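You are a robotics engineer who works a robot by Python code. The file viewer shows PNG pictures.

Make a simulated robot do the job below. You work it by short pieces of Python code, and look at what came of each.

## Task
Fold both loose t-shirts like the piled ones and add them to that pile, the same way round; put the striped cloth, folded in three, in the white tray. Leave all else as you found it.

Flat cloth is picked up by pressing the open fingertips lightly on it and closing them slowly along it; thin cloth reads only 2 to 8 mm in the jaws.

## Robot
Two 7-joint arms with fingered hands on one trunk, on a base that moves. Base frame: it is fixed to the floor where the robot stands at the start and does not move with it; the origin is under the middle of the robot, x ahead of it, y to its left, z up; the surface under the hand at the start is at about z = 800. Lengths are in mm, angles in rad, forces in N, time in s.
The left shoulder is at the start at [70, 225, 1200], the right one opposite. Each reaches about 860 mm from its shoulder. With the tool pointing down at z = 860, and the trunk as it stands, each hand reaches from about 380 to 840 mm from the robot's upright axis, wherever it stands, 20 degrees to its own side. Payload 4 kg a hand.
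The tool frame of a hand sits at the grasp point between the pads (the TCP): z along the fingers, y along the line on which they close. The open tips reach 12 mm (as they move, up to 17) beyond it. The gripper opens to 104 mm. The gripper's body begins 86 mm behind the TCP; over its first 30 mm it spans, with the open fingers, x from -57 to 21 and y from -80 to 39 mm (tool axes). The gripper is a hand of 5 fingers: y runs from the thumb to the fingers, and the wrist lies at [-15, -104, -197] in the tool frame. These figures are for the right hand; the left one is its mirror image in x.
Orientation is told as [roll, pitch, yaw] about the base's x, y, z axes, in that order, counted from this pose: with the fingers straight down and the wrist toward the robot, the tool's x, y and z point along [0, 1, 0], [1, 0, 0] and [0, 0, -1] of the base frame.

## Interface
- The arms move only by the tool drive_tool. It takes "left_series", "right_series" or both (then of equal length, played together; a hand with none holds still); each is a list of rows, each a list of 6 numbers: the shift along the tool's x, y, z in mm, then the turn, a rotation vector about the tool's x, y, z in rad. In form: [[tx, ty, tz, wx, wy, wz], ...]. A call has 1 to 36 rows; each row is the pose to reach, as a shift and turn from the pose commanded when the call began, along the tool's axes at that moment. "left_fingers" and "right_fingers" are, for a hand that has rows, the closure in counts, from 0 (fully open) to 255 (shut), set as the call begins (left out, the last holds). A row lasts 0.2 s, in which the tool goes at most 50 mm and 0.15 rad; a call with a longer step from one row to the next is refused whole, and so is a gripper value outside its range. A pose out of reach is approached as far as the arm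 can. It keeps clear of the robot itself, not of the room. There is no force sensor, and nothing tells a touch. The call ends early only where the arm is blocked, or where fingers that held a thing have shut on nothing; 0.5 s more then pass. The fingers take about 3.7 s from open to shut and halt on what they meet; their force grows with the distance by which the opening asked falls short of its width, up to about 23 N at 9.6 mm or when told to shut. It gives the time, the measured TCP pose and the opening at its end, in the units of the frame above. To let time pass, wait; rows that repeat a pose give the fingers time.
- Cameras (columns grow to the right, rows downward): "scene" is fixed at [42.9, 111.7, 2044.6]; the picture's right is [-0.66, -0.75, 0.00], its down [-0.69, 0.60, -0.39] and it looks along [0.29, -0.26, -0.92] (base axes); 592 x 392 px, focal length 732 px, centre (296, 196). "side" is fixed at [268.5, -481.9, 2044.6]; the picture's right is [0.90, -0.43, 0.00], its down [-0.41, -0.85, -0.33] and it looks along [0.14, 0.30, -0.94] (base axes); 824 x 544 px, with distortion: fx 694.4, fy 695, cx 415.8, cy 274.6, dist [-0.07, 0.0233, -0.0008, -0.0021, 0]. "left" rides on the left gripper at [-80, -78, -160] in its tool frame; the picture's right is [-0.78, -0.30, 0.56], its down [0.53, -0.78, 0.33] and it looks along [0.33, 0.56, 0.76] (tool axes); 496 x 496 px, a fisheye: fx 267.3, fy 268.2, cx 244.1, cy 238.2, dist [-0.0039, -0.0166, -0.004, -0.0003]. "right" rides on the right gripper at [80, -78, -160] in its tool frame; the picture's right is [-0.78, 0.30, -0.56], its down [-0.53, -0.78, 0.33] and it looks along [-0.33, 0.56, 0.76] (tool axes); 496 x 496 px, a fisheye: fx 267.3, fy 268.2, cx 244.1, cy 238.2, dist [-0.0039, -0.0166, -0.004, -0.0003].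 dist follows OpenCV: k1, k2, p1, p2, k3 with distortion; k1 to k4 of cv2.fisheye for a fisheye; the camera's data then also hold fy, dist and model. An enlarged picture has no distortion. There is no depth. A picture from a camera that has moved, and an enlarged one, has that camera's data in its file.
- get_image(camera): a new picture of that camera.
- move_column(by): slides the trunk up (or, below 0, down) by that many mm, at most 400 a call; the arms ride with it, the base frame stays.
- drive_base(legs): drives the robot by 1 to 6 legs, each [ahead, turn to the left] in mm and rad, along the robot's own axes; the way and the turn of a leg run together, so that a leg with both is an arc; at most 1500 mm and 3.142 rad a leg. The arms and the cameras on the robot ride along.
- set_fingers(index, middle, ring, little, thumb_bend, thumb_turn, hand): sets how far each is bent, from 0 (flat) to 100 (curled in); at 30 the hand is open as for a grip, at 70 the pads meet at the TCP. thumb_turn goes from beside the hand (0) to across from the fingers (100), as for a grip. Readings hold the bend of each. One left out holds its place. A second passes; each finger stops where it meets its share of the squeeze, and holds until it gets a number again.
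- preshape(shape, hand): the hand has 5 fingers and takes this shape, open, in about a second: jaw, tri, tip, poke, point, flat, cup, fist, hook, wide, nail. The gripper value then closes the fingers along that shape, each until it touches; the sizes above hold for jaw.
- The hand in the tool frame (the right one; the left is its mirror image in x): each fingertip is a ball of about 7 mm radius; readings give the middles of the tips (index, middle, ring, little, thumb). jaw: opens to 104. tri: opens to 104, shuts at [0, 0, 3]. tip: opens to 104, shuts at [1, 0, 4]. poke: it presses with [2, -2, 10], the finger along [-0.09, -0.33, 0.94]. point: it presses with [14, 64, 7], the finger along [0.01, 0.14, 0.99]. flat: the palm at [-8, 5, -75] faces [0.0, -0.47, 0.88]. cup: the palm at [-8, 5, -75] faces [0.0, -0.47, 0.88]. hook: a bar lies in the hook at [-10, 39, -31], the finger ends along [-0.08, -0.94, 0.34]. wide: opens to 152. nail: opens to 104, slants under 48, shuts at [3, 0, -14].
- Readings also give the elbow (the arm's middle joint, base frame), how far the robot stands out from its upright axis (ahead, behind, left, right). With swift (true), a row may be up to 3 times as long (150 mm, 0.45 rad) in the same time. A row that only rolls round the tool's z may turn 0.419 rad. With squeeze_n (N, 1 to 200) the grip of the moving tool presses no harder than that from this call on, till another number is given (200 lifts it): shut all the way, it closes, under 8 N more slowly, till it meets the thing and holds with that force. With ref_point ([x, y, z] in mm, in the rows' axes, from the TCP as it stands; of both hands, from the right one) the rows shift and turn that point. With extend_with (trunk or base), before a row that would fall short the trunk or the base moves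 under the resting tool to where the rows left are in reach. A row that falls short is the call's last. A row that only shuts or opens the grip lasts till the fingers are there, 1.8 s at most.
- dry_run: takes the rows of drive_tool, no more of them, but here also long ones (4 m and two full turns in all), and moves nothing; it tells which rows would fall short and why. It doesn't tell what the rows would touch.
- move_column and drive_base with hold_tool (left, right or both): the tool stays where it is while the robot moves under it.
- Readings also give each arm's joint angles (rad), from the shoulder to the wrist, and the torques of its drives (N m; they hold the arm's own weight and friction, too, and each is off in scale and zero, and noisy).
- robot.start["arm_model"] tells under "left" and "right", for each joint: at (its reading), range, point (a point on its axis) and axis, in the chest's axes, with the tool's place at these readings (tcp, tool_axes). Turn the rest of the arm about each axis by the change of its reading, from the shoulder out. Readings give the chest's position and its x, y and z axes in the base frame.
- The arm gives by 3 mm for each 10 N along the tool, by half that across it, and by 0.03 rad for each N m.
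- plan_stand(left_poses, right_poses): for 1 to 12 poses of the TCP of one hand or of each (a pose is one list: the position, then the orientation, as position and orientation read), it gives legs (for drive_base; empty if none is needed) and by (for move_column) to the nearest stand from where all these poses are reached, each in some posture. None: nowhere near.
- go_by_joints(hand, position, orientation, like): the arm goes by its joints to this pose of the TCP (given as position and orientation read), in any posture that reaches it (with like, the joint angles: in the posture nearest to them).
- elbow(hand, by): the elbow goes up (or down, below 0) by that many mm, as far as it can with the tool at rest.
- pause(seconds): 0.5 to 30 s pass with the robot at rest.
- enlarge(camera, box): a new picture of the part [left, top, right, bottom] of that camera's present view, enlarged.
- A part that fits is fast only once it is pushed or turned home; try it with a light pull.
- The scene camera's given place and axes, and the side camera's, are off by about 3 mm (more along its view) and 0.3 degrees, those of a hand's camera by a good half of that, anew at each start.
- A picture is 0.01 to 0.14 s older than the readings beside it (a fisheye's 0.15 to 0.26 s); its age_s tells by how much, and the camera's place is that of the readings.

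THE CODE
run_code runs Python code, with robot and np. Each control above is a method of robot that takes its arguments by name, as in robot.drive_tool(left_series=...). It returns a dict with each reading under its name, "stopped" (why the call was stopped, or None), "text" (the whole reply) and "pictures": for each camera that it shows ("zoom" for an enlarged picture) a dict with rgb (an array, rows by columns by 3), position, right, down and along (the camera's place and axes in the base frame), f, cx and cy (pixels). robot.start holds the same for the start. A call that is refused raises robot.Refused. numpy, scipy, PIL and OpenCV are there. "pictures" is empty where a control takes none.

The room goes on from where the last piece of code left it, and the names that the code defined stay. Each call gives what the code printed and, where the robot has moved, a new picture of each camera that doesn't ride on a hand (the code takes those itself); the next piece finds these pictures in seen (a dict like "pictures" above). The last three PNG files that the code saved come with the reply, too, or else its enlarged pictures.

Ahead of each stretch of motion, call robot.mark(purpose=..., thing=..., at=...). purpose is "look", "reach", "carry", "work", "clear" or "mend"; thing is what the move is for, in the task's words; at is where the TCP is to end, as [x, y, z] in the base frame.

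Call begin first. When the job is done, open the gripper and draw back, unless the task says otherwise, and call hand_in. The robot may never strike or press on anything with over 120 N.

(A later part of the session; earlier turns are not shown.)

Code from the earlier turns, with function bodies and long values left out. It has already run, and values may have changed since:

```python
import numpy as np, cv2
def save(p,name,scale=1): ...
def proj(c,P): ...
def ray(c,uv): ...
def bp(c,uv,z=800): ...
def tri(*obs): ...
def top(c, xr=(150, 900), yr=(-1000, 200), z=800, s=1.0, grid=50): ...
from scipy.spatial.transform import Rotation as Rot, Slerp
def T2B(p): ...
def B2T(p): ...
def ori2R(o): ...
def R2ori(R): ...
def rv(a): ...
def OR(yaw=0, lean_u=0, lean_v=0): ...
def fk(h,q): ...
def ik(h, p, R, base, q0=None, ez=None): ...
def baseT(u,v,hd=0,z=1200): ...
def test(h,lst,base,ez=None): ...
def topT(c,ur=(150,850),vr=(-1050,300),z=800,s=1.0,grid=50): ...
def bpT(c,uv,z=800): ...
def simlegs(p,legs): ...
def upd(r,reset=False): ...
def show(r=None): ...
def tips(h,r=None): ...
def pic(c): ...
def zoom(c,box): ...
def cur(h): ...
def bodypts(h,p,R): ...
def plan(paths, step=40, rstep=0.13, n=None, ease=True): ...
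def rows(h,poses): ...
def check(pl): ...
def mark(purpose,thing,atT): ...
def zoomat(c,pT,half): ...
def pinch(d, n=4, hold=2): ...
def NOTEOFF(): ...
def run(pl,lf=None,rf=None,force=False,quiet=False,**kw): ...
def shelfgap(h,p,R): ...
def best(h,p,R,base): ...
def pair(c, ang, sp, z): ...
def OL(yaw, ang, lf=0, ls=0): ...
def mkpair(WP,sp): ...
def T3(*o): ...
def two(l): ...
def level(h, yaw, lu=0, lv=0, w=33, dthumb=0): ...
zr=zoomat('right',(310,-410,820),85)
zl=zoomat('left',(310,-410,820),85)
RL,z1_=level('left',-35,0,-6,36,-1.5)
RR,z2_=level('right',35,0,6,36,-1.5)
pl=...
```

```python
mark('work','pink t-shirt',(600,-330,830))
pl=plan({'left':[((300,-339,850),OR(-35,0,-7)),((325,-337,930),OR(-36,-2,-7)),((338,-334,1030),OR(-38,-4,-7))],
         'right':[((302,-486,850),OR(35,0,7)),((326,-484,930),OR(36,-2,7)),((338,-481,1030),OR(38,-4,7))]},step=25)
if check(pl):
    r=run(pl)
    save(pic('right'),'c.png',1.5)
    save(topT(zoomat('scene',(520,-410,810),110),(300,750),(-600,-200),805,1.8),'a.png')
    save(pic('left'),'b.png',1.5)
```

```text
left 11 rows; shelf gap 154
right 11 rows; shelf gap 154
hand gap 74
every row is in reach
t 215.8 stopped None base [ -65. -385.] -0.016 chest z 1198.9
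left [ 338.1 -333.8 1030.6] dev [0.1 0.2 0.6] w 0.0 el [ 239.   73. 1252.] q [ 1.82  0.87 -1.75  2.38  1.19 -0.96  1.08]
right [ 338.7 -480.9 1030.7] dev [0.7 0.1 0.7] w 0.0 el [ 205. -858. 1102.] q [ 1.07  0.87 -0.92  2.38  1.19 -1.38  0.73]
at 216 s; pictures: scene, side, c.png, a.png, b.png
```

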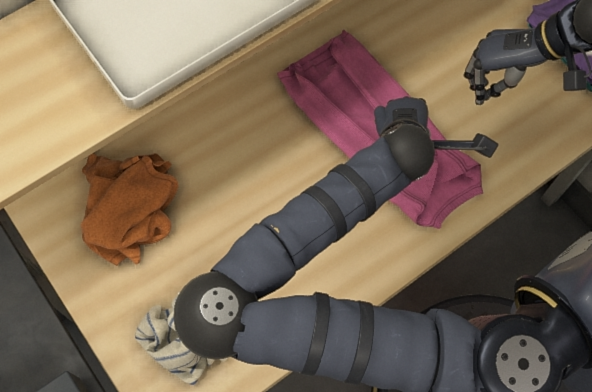

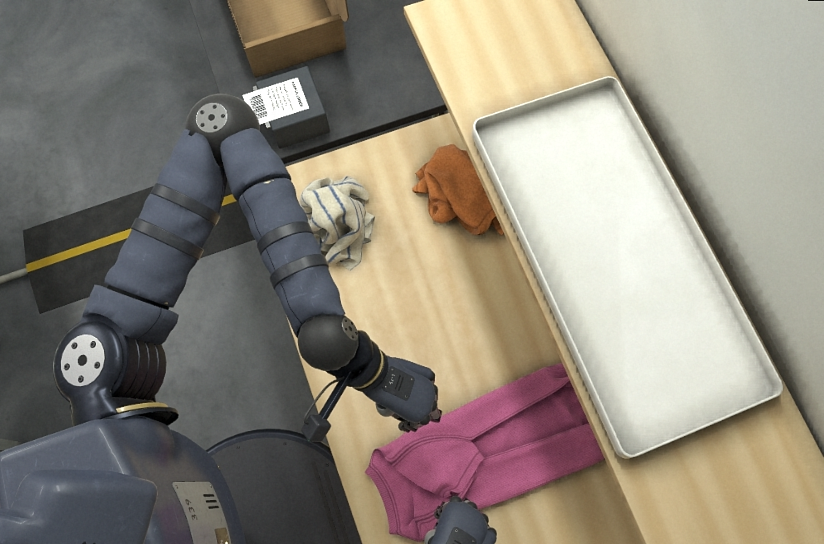

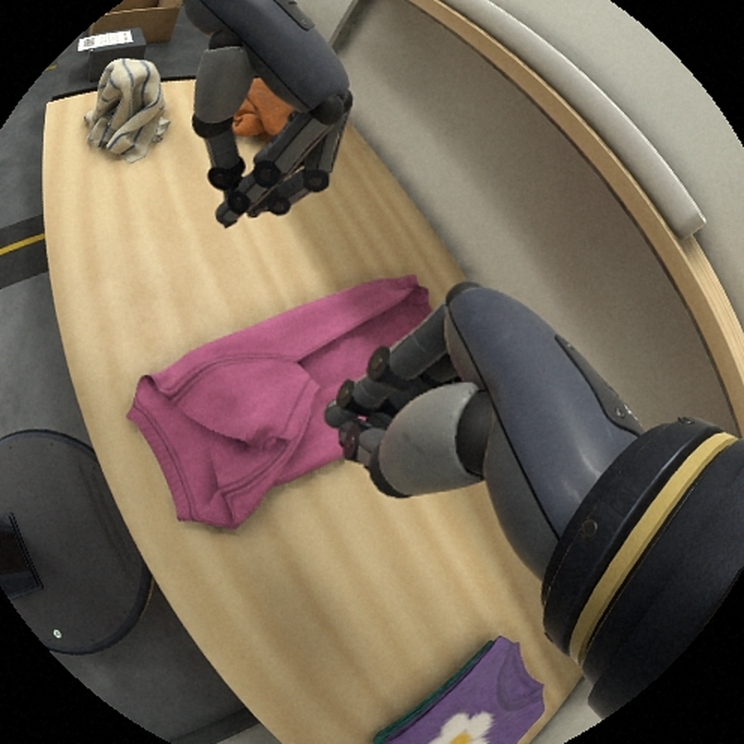

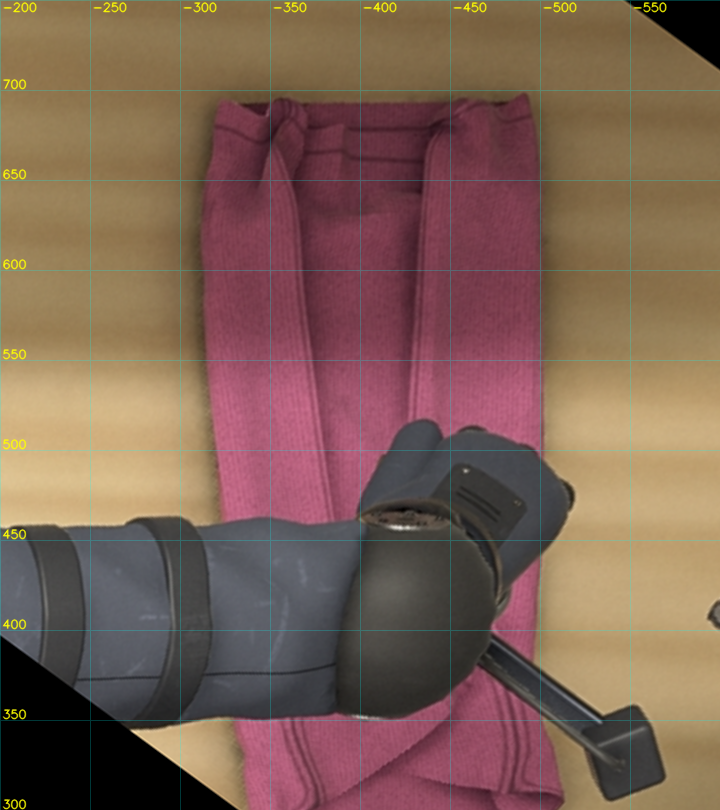

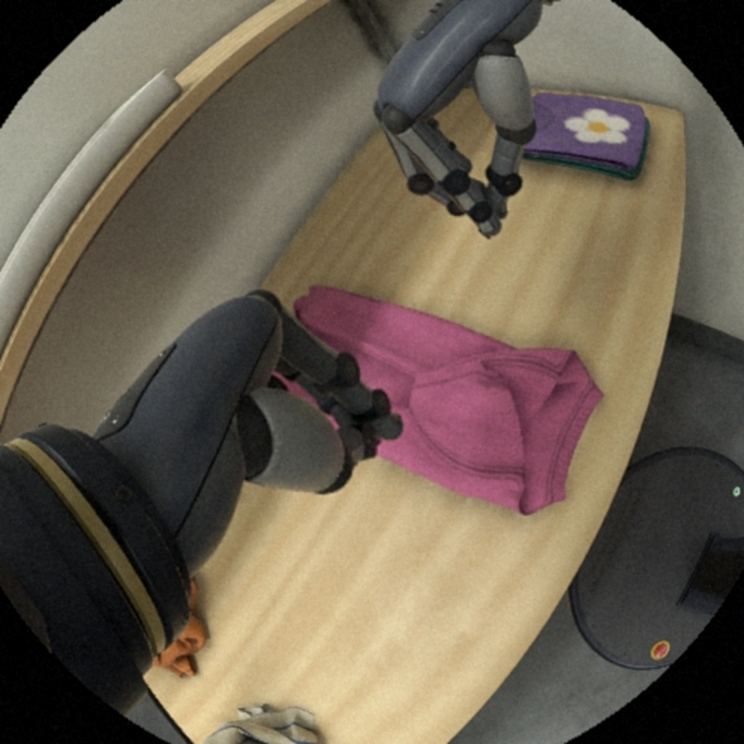

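```python
zr=zoomat('right',(320,-410,815),65); zl=zoomat('left',(320,-410,815),65)
save(np.hstack([topT(c,(230,430),(-530,-300),810,3) for c in (zr,zl)]),'a.png')
save(zr,'b.png',1.7)
```

```text
at 216 s; pictures: a.png, b.png
```

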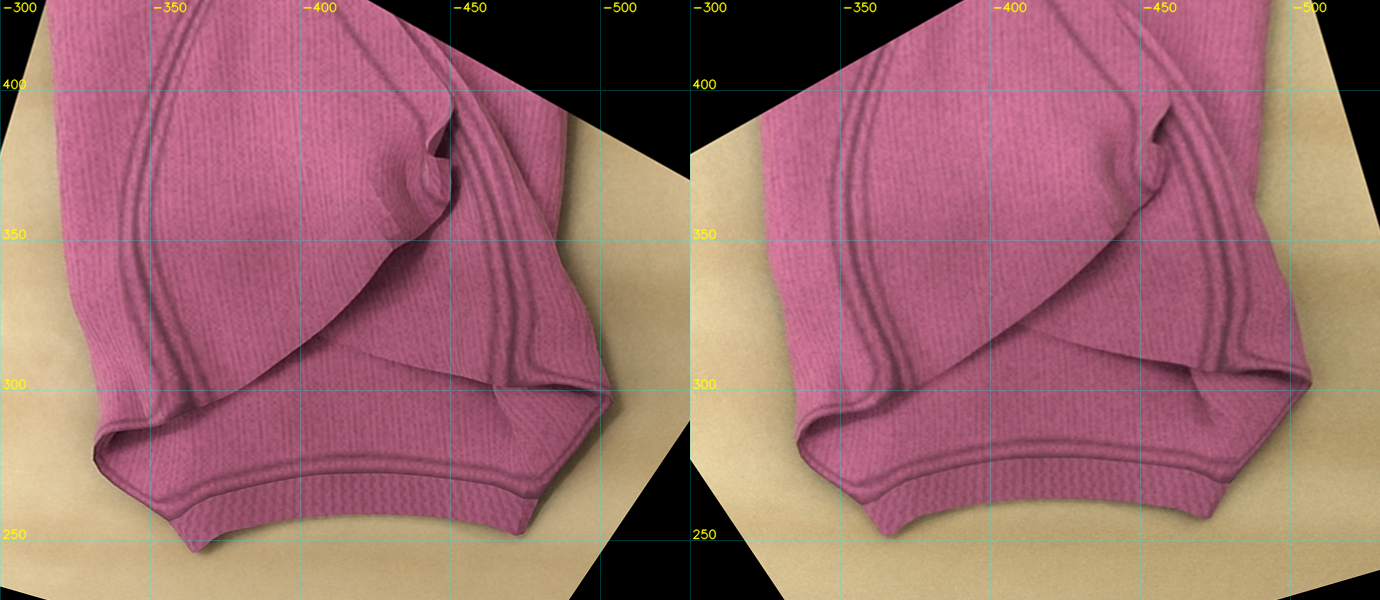

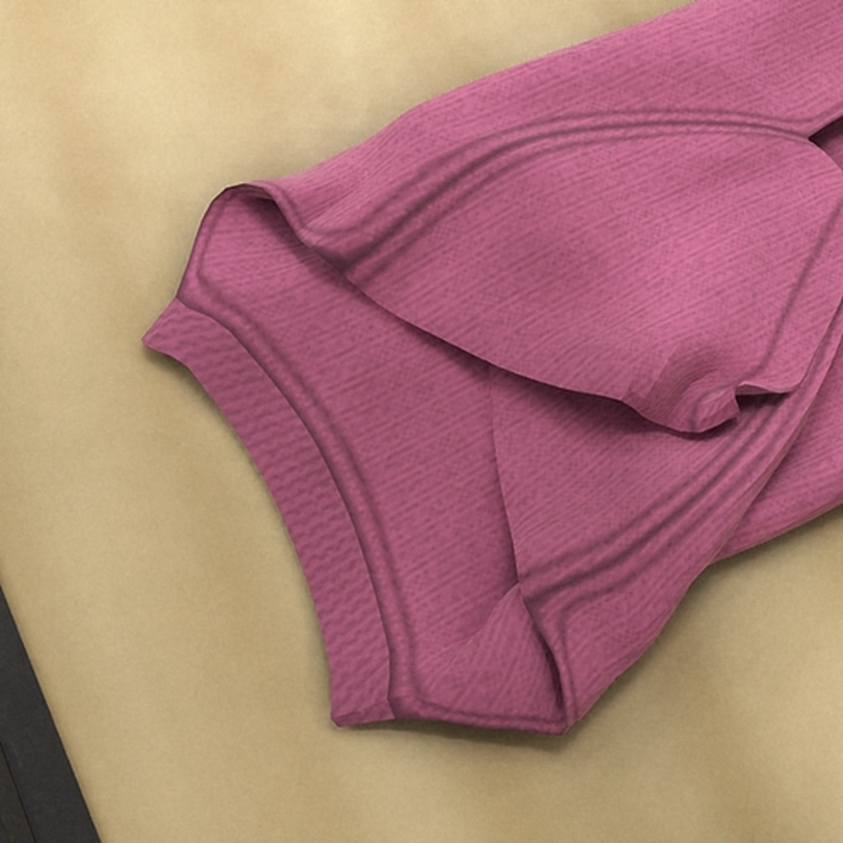

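```python
RL,z1_=level('left',-24,0,-7,52,-2); RR,z2_=level('right',24,0,7,52,-2); print(z1_,z2_)
mark('mend','pink t-shirt',(293,-347,812))
pl=plan({'left':[((320,-342,930),RL),((293,-347,845),RL),((293,-347,z1_-1.5),RL)],'right':[((322,-484,930),RR),((305,-485,845),RR),((305,-485,z2_-1.5),RR)]},step=30)
if check(pl):
    run(pl,lf=127,rf=127)
    for h in('left','right'): print(np.round(tips(h),1))
    save(zoom('right',[90,130,330,370]),'a.png',1.3)
    pinch({'left':(13,-5,-1),'right':(13,5,-1)},n=5,hold=2)
    save(zoom('right',[90,130,330,370]),'b.png',1.3)
    (pL,_),(pR,_)=cur('left'),cur('right')
    run(plan({'left':[(pL+[3,3,45],None)],'right':[(pR+[0,-3,45],None)]},step=14))
    save(zoom('right',[70,130,330,390]),'c.png',1.5)
```

```text
813.4398016356711 813.4398016356711
left 9 rows; shelf gap 160
right 9 rows; shelf gap 160
hand gap 41
every row is in reach
t 218.0 stopped None base [ -65. -385.] -0.016 chest z 1199.6
left [ 293.1 -347.2  814.5] dev [ 0.1 -0.2  2.6] w 52.3 el [ 265.   24. 1095.] q [ 1.2   0.67 -2.04  2.32  0.11 -1.18  1.71]
right [ 305.5 -484.6  815.1] dev [0.5 0.4 3.2] w 52.5 el [ 117. -861. 1012.] q [ 0.52  0.9  -1.25  2.33  0.22 -1.07  1.04]
[[ 321.  -366.2  813.5]
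 [ 328.6 -351.3  811.2]
 [ 335.4 -336.8  814.2]
 [ 343.7 -321.3  823.6]
 [ 262.1 -334.   808.8]]
[[ 332.7 -465.7  814.1]
 [ 341.6 -480.4  812.8]
 [ 347.6 -496.1  813.8]
 [ 355.4 -510.8  825.2]
 [ 274.8 -498.2  809.3]]
t 219.9 stopped None base [ -65. -385.] -0.016 chest z 1199.4
left [ 307.1 -353.2  815.6] dev [ 1.1 -1.2  4.7] w 4.7 el [ 269.   19. 1097.] q [ 1.22  0.65 -2.02  2.28  0.15 -1.16  1.69]
right [ 319.5 -478.8  815.6] dev [1.5 1.2 4.7] w 13.3 el [ 125. -854. 1008.] q [ 0.54  0.87 -1.24  2.29  0.25 -1.08  1.03]
t 221.6 stopped None base [ -65. -385.] -0.016 chest z 1200.0
left [ 309.8 -348.6  856.6] dev [0.8 0.4 0.7] w 0.0 el [ 273.   28. 1126.] q [ 1.32  0.68 -1.98  2.37  0.28 -1.19  1.66]
right [ 318.8 -482.7  856.3] dev [0.8 0.3 0.4] w 0.0 el [ 136. -859. 1022.] q [ 0.61  0.89 -1.2   2.38  0.37 -1.18  1.02]
at 222 s; pictures: scene, side, a.png, b.png, c.png
```

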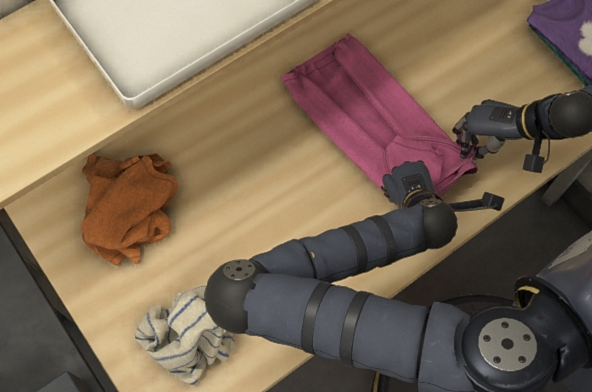

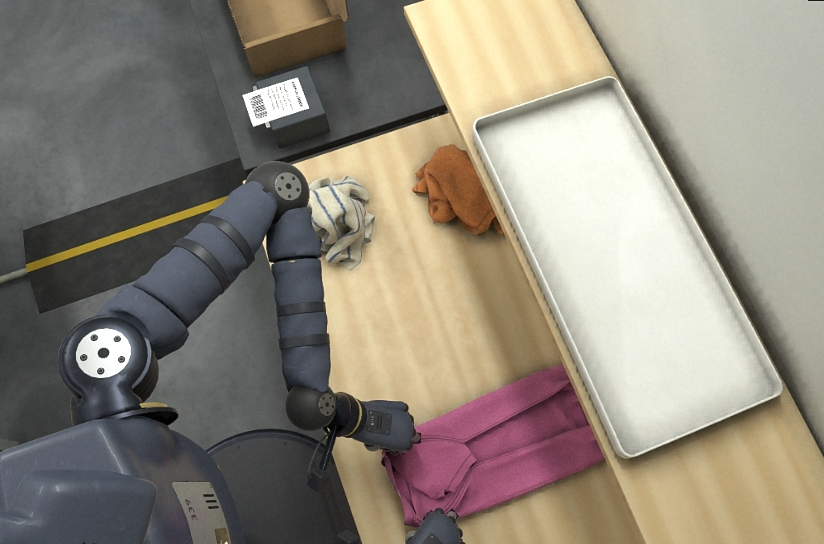

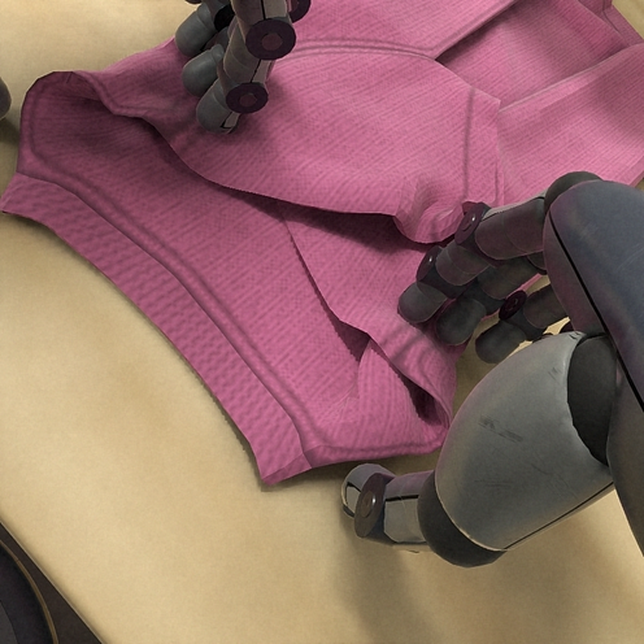

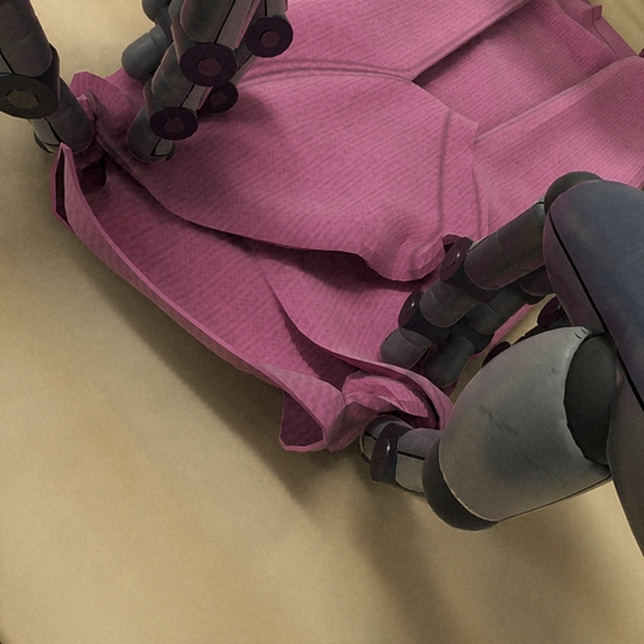

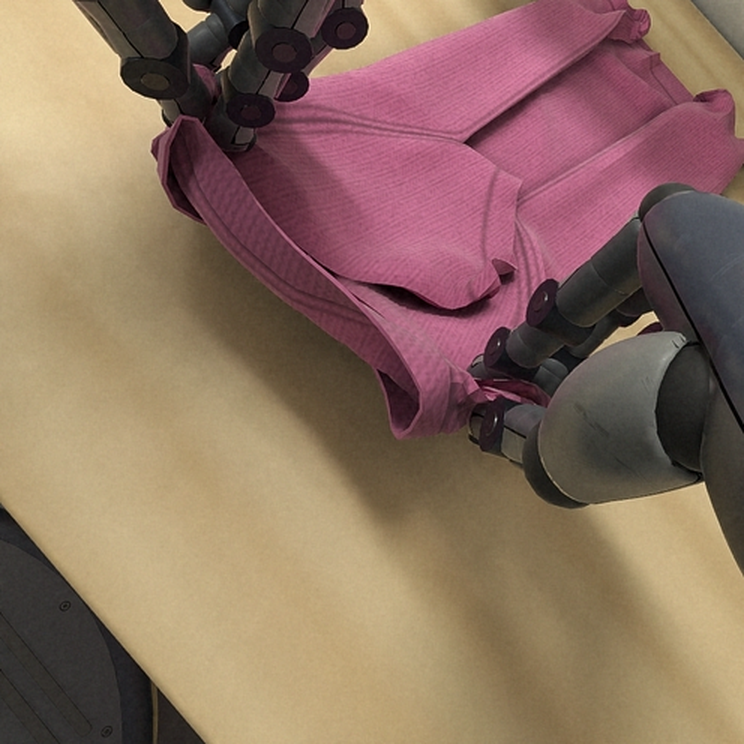

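```python
show()
s=pic('side'); save(s['rgb'],'side.png',1.5)
sc=pic('scene'); save(sc['rgb'],'scene.png',2)
```

```text
t 221.6 stopped None base [ -65. -385.] -0.016 chest z 1200.0
left [ 309.8 -348.6  856.6] dev [0.8 0.4 0.7] w 0.0 el [ 273.   28. 1126.] q [ 1.32  0.68 -1.98  2.37  0.28 -1.19  1.66]
right [ 318.8 -482.7  856.3] dev [0.8 0.3 0.4] w 0.0 el [ 136. -859. 1022.] q [ 0.61  0.89 -1.2   2.38  0.37 -1.18  1.02]
at 222 s; pictures: side.png, scene.png
```

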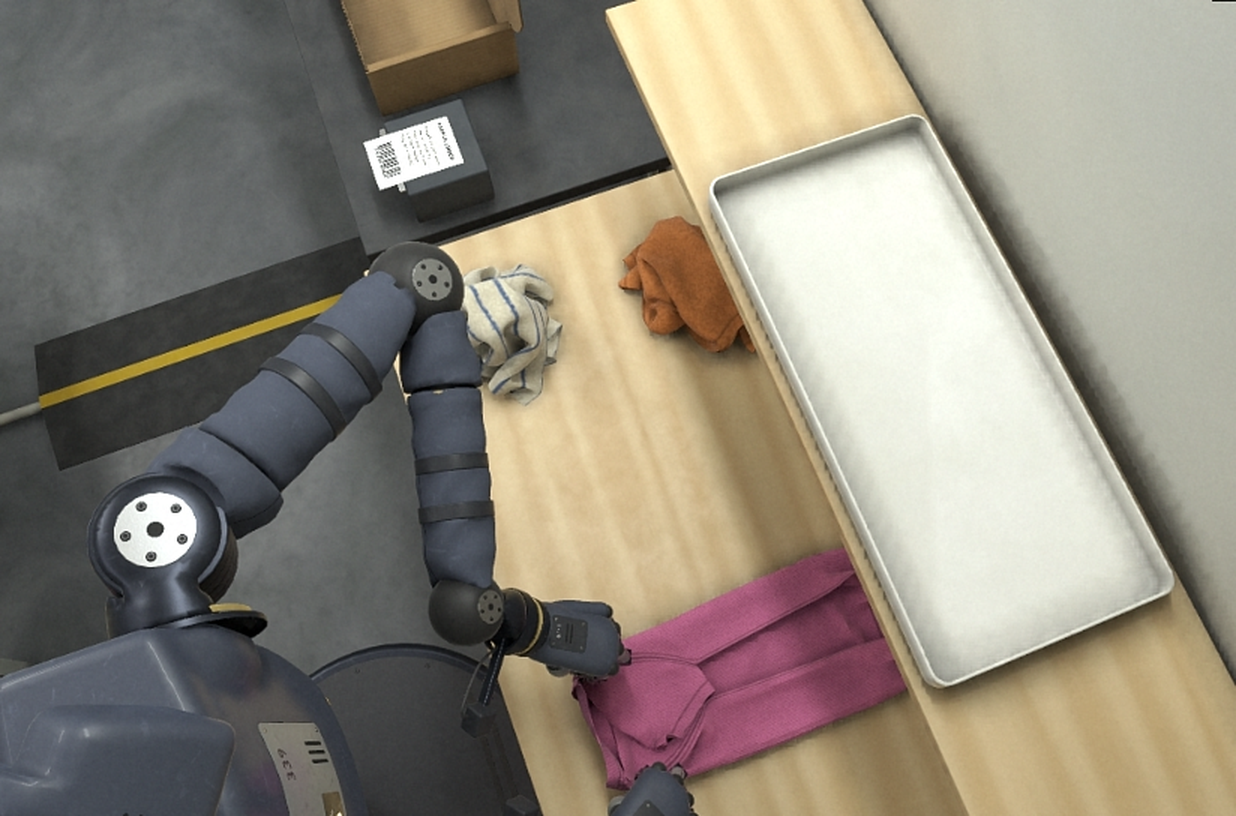

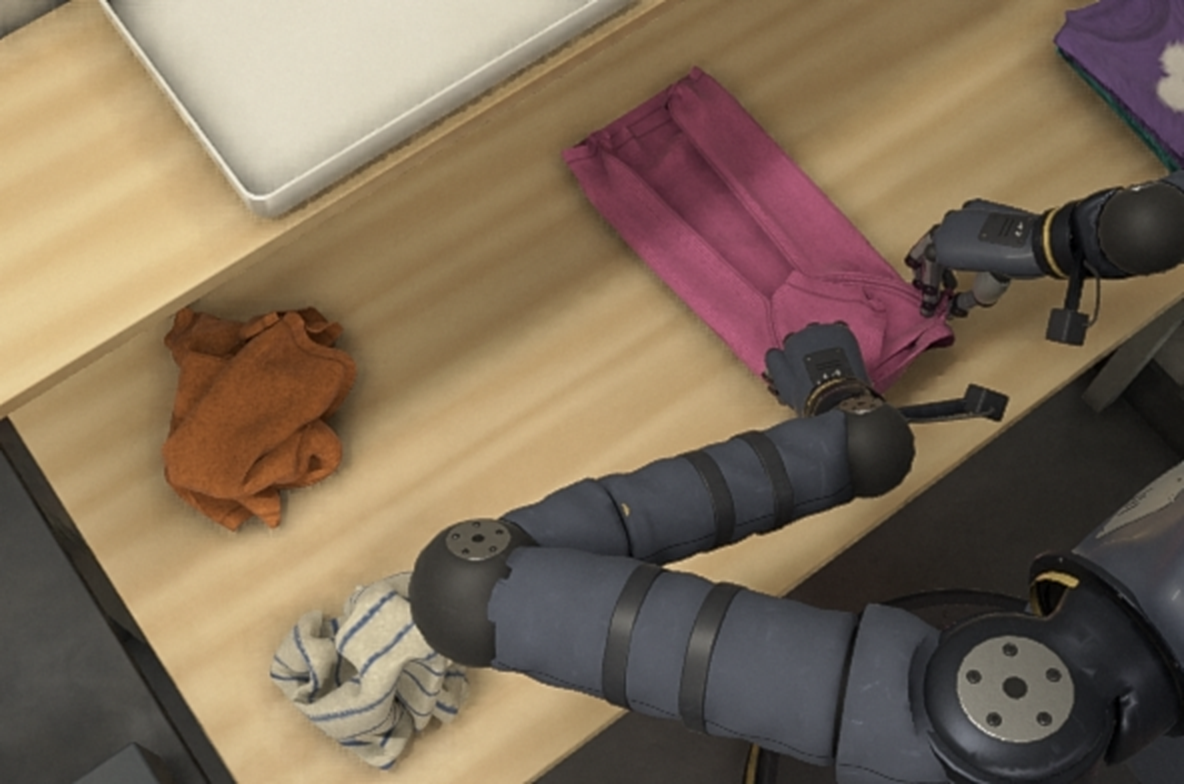

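```python
P=two([(325,-412,920,138,-30,30,0,7),(340,-406,1025,140,-36,36,-4,7)])
pl=plan(P,step=35)
if check(pl):
    mark('work','pink t-shirt: fold in half',(590,-400,830))
    run(pl)
    sc=pic('scene'); save(topT(sc,(250,790),(-650,-150),802,2),'top.png',1)
    s=zoomat('side',(450,-400,900),130); save(s['rgb'],'side.png',1)
    l=pic('left'); r=pic('right'); save(np.hstack([l['rgb'],r['rgb']]),'hands.png',1.5)
```

```text
left 7 rows; shelf gap 153
right 7 rows; shelf gap 153
hand gap 42
every row is in reach
t 223.4 stopped None base [ -65. -385.] -0.016 chest z 1199.7
left [ 340.6 -336.5 1025.8] dev [ 0.6 -0.5  0.8] w 0.0 el [ 242.   66. 1264.] q [ 1.87  0.84 -1.82  2.38  1.16 -0.94  1.15]
right [ 340.5 -476.1 1025. ] dev [ 0.5 -0.1  0. ] w 0.0 el [ 209. -855. 1104.] q [ 1.09  0.86 -0.97  2.38  1.15 -1.37  0.78]
at 224 s; pictures: scene, side, top.png, side.png, hands.png
```

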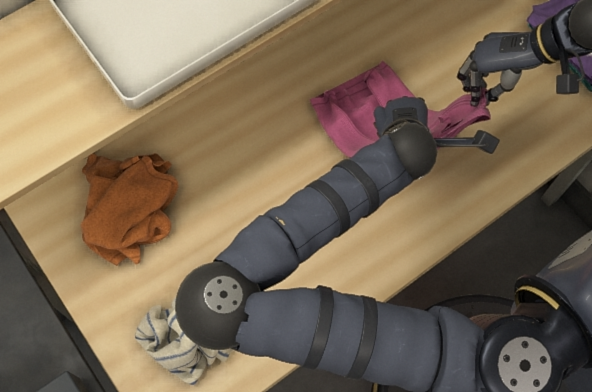

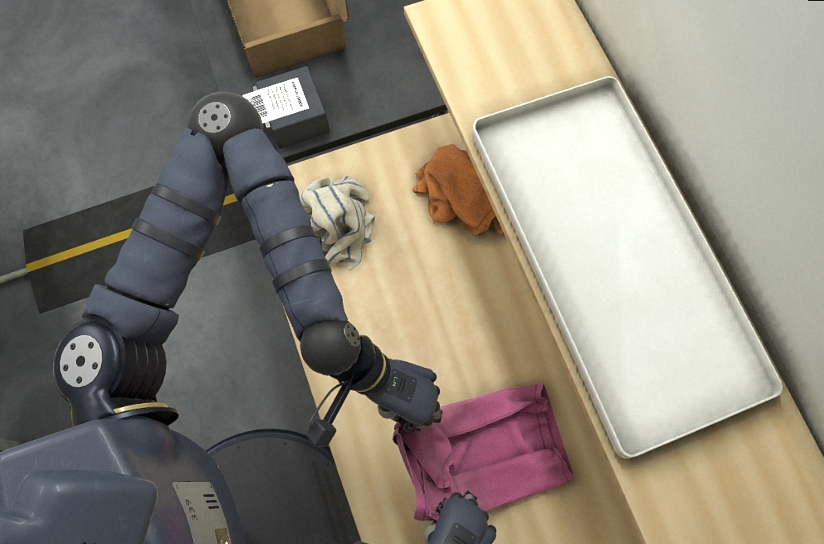

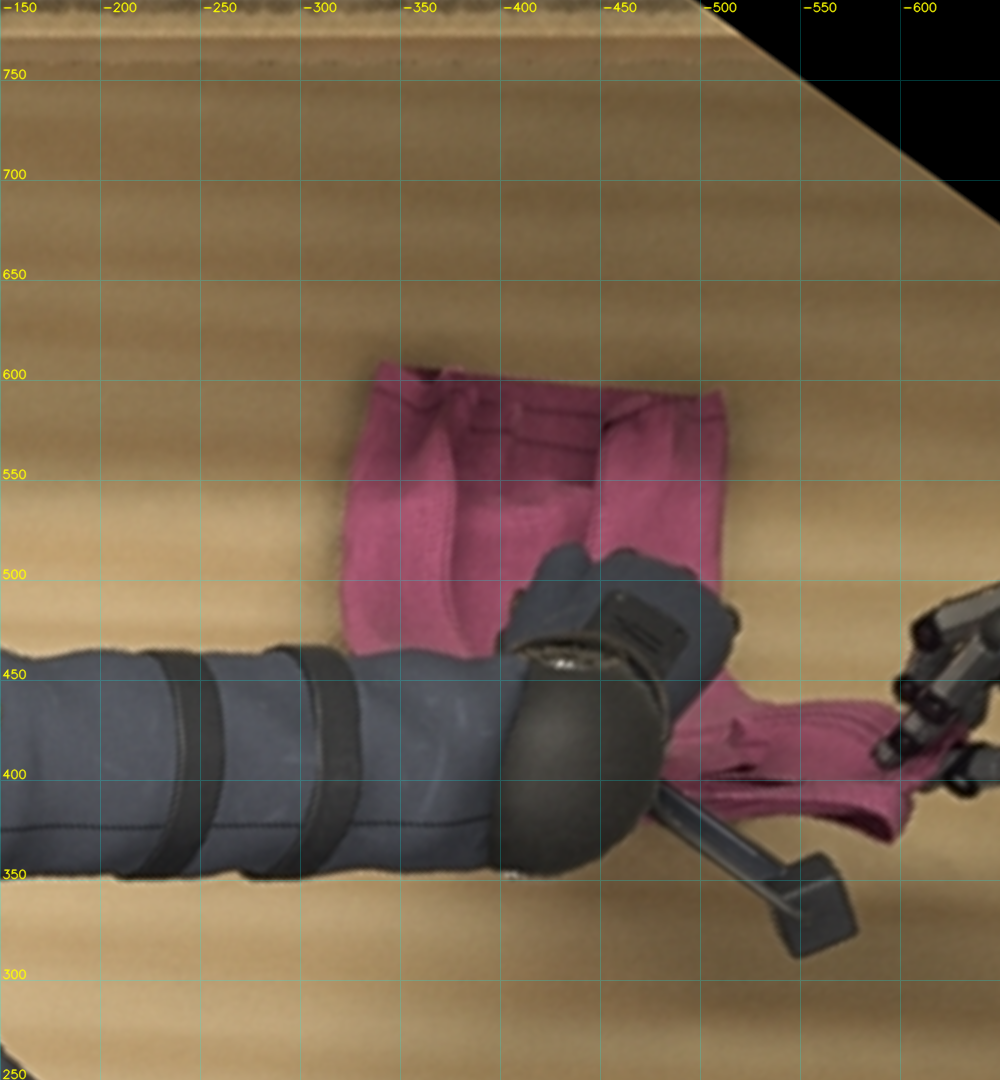

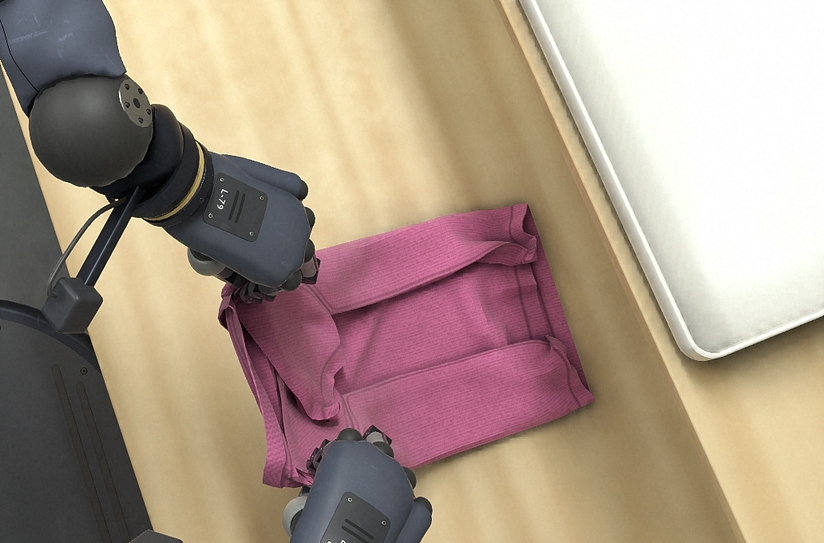

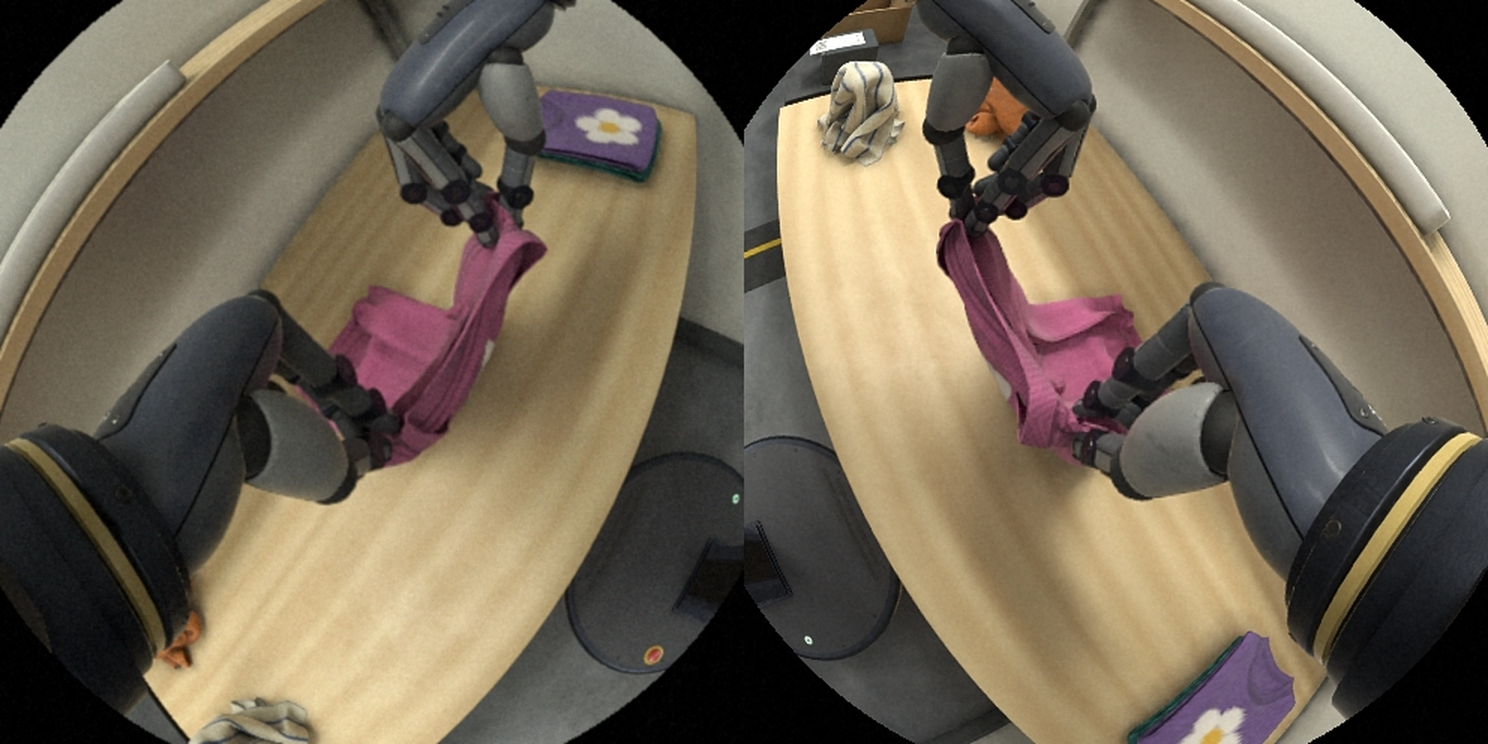

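```python
def mk(lu):
    P=two([(420,-409,990,140,-36,36,-8,7),(500,-413,930,142,-34,34,(lu-8)/2,7),(552,-416,868,144,-32,32,lu,7),(570,-417,836,146,-32,32,lu,7)])
    for i,d in enumerate([1,3,4,5]):
        p,R=P['left'][i]; P['left'][i]=((p[0]+d,p[1],p[2]),R)
        p,R=P['right'][i]; P['right'][i]=((p[0]-d,p[1],p[2]),R)
    return plan(P,step=35)
for lu in (-25,-18,-10):
    print(lu); check(mk(lu))
```

```text
-25
left 11 rows; shelf gap -0
right 11 rows; shelf gap 3
hand gap 70
every row is in reach
-18
left 11 rows; shelf gap 13
right 11 rows; shelf gap 18
hand gap 70
every row is in reach
-10
left 11 rows; shelf gap 33
right 11 rows; shelf gap 39
hand gap 70
every row is in reach
at 224 s; pictures: scene, side
```

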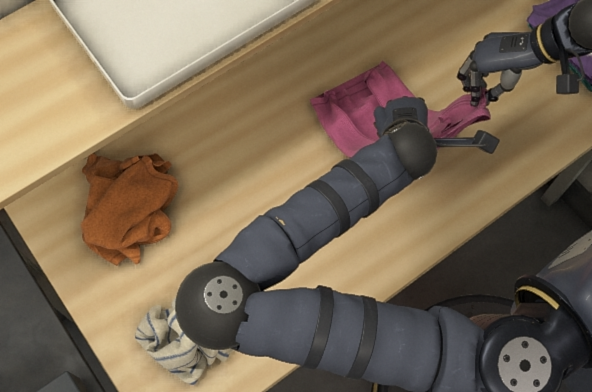

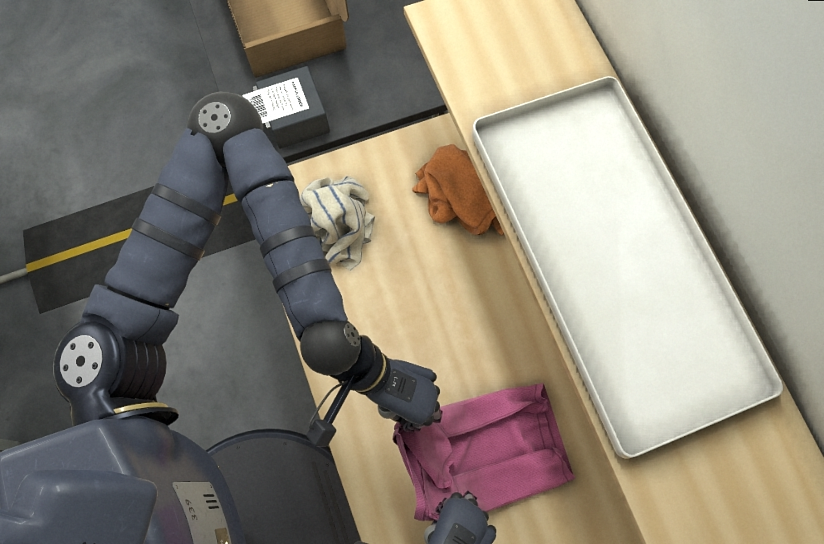

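```python
pl=mk(-13)
if check(pl):
    run(pl)
    s=pic('side'); save(topT(s,(300,700),(-620,-220),812,2.2),'top.png',1)
    s=zoomat('scene',(500,-415,820),90); save(s['rgb'],'side.png',1.5)
    l=pic('left'); r=pic('right'); save(np.hstack([l['rgb'],r['rgb']]),'hands.png',1.5)
```

```text
left 11 rows; shelf gap 25
right 11 rows; shelf gap 31
hand gap 70
every row is in reach
t 226.2 stopped None base [ -65. -385.] -0.016 chest z 1200.0
left [ 575.4 -344.2  835.5] dev [ 0.4 -0.2 -0.5] w 0.0 el [ 321.  -59. 1142.] q [ 1.4   0.39 -1.82  1.14  1.66 -0.67  0.24]
right [ 564.9 -490.   835.9] dev [-0.1  0.  -0.1] w 0.0 el [ 267. -746. 1047.] q [ 1.02  0.46 -1.1   1.2   1.23 -1.04  0.07]
at 226 s; pictures: scene, side, top.png, side.png, hands.png
```

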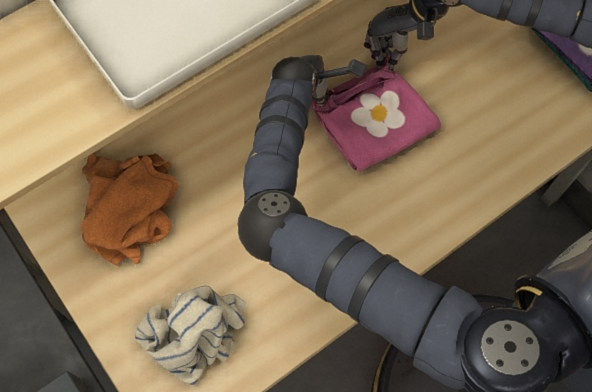

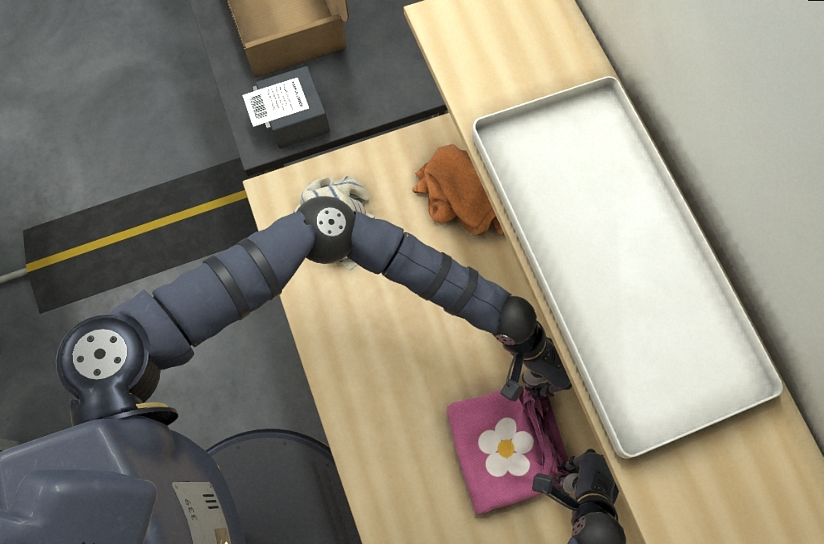

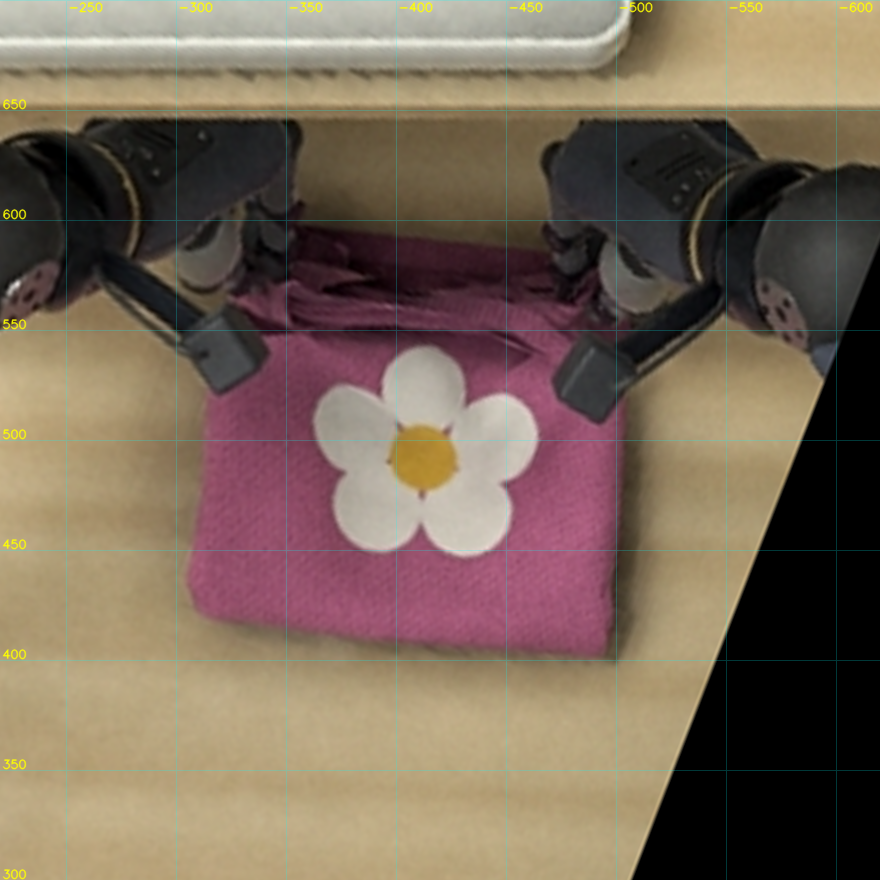

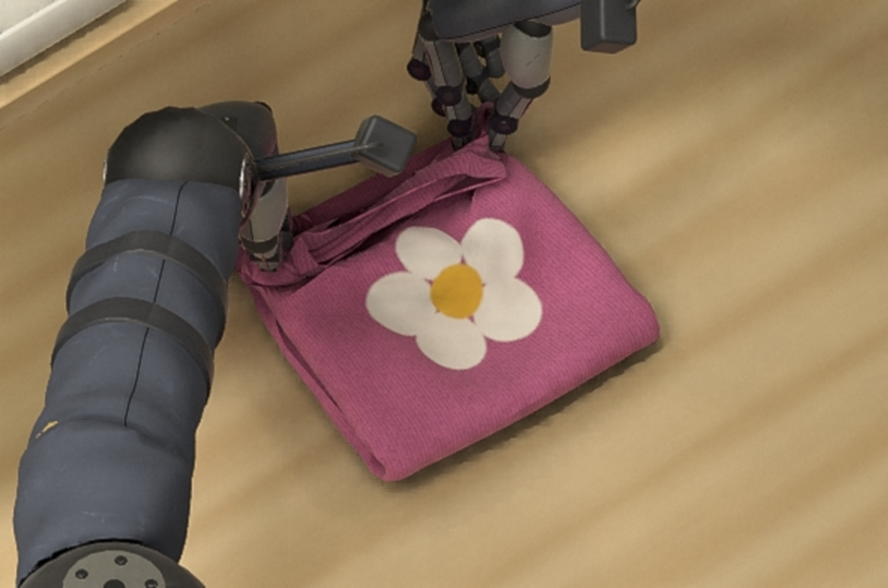

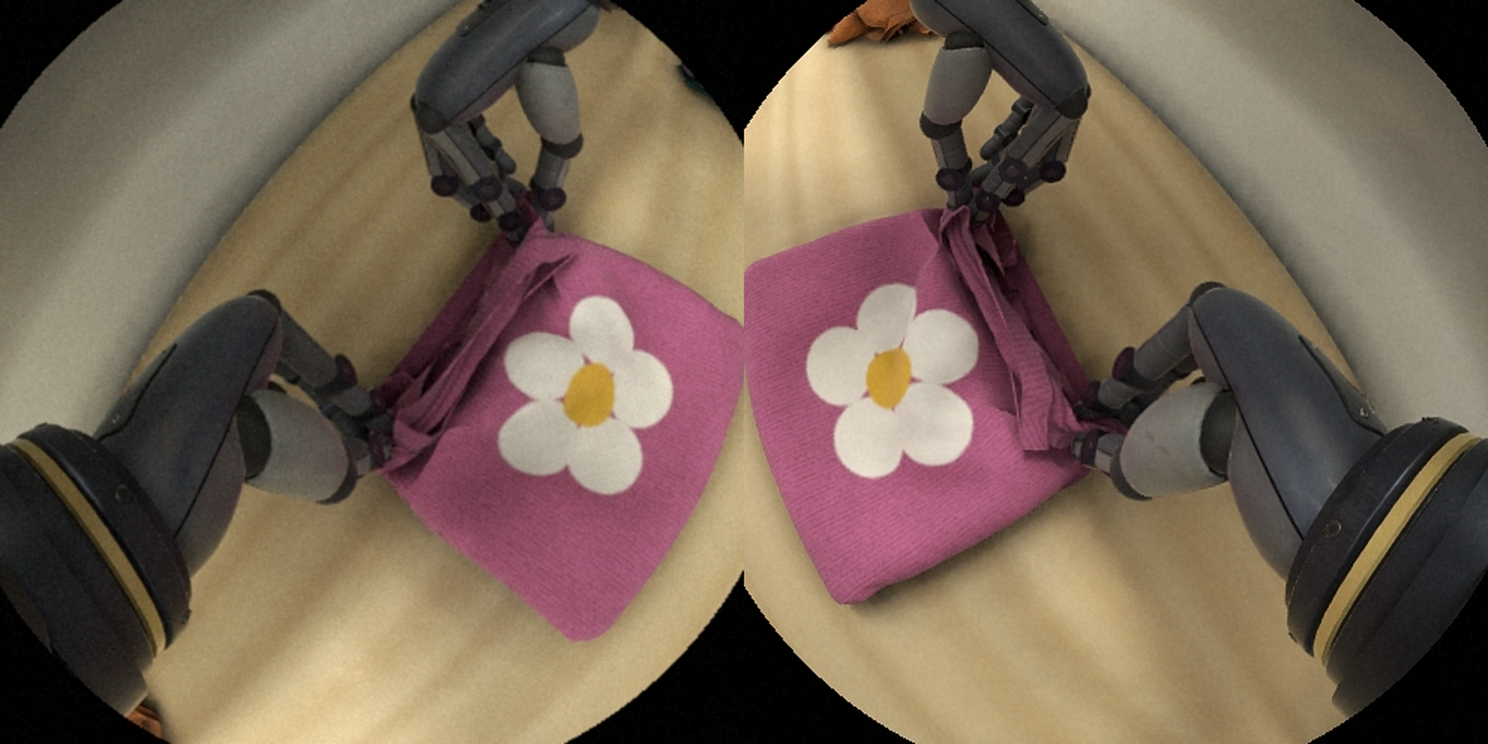

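```python
pl={}
for h,sg in (('left',1),('right',-1)):
    p,R=cur(h); R2=OR(-32*sg,-6,-7*sg)
    sl=Slerp([0,1],Rot.from_matrix([R,R2]))
    pl[h]=[(p+np.array(d)*[1,sg,1],sl(f).as_matrix()) for d,f in (((2,0,-2),0),((6,0,-3),0),((12,0,-3),.1),((19,0,-2),.2),((26,1,2),.4),((32,3,12),.7),((34,6,28),1))]
if check(pl):
    mark('clear','pink t-shirt',(605,-417,864))
    run(pl,lf=175,rf=175)
    s=pic('side'); save(topT(s,(300,700),(-620,-220),812,2.2),'top.png',1)
    s=zoomat('scene',(500,-415,820),90); save(s['rgb'],'side.png',1.5)
    l=pic('left'); r=pic('right'); save(np.hstack([l['rgb'],r['rgb']]),'hands.png',1.5)
```

```text
left 7 rows; shelf gap 32
right 7 rows; shelf gap 33
hand gap 79
every row is in reach
t 228.2 stopped None base [ -65. -385.] -0.016 chest z 1200.5
left [ 609.7 -337.8  863.1] dev [ 0.7  0.2 -0.9] w 35.1 el [ 324.  -58. 1158.] q [ 1.45  0.4  -1.83  1.13  1.62 -0.61  0.24]
right [ 599.5 -495.5  863.1] dev [ 0.5  0.5 -0.9] w 34.1 el [ 272. -745. 1057.] q [ 1.05  0.45 -1.07  1.18  1.19 -0.98  0.04]
at 228 s; pictures: scene, side, top.png, side.png, hands.png
```

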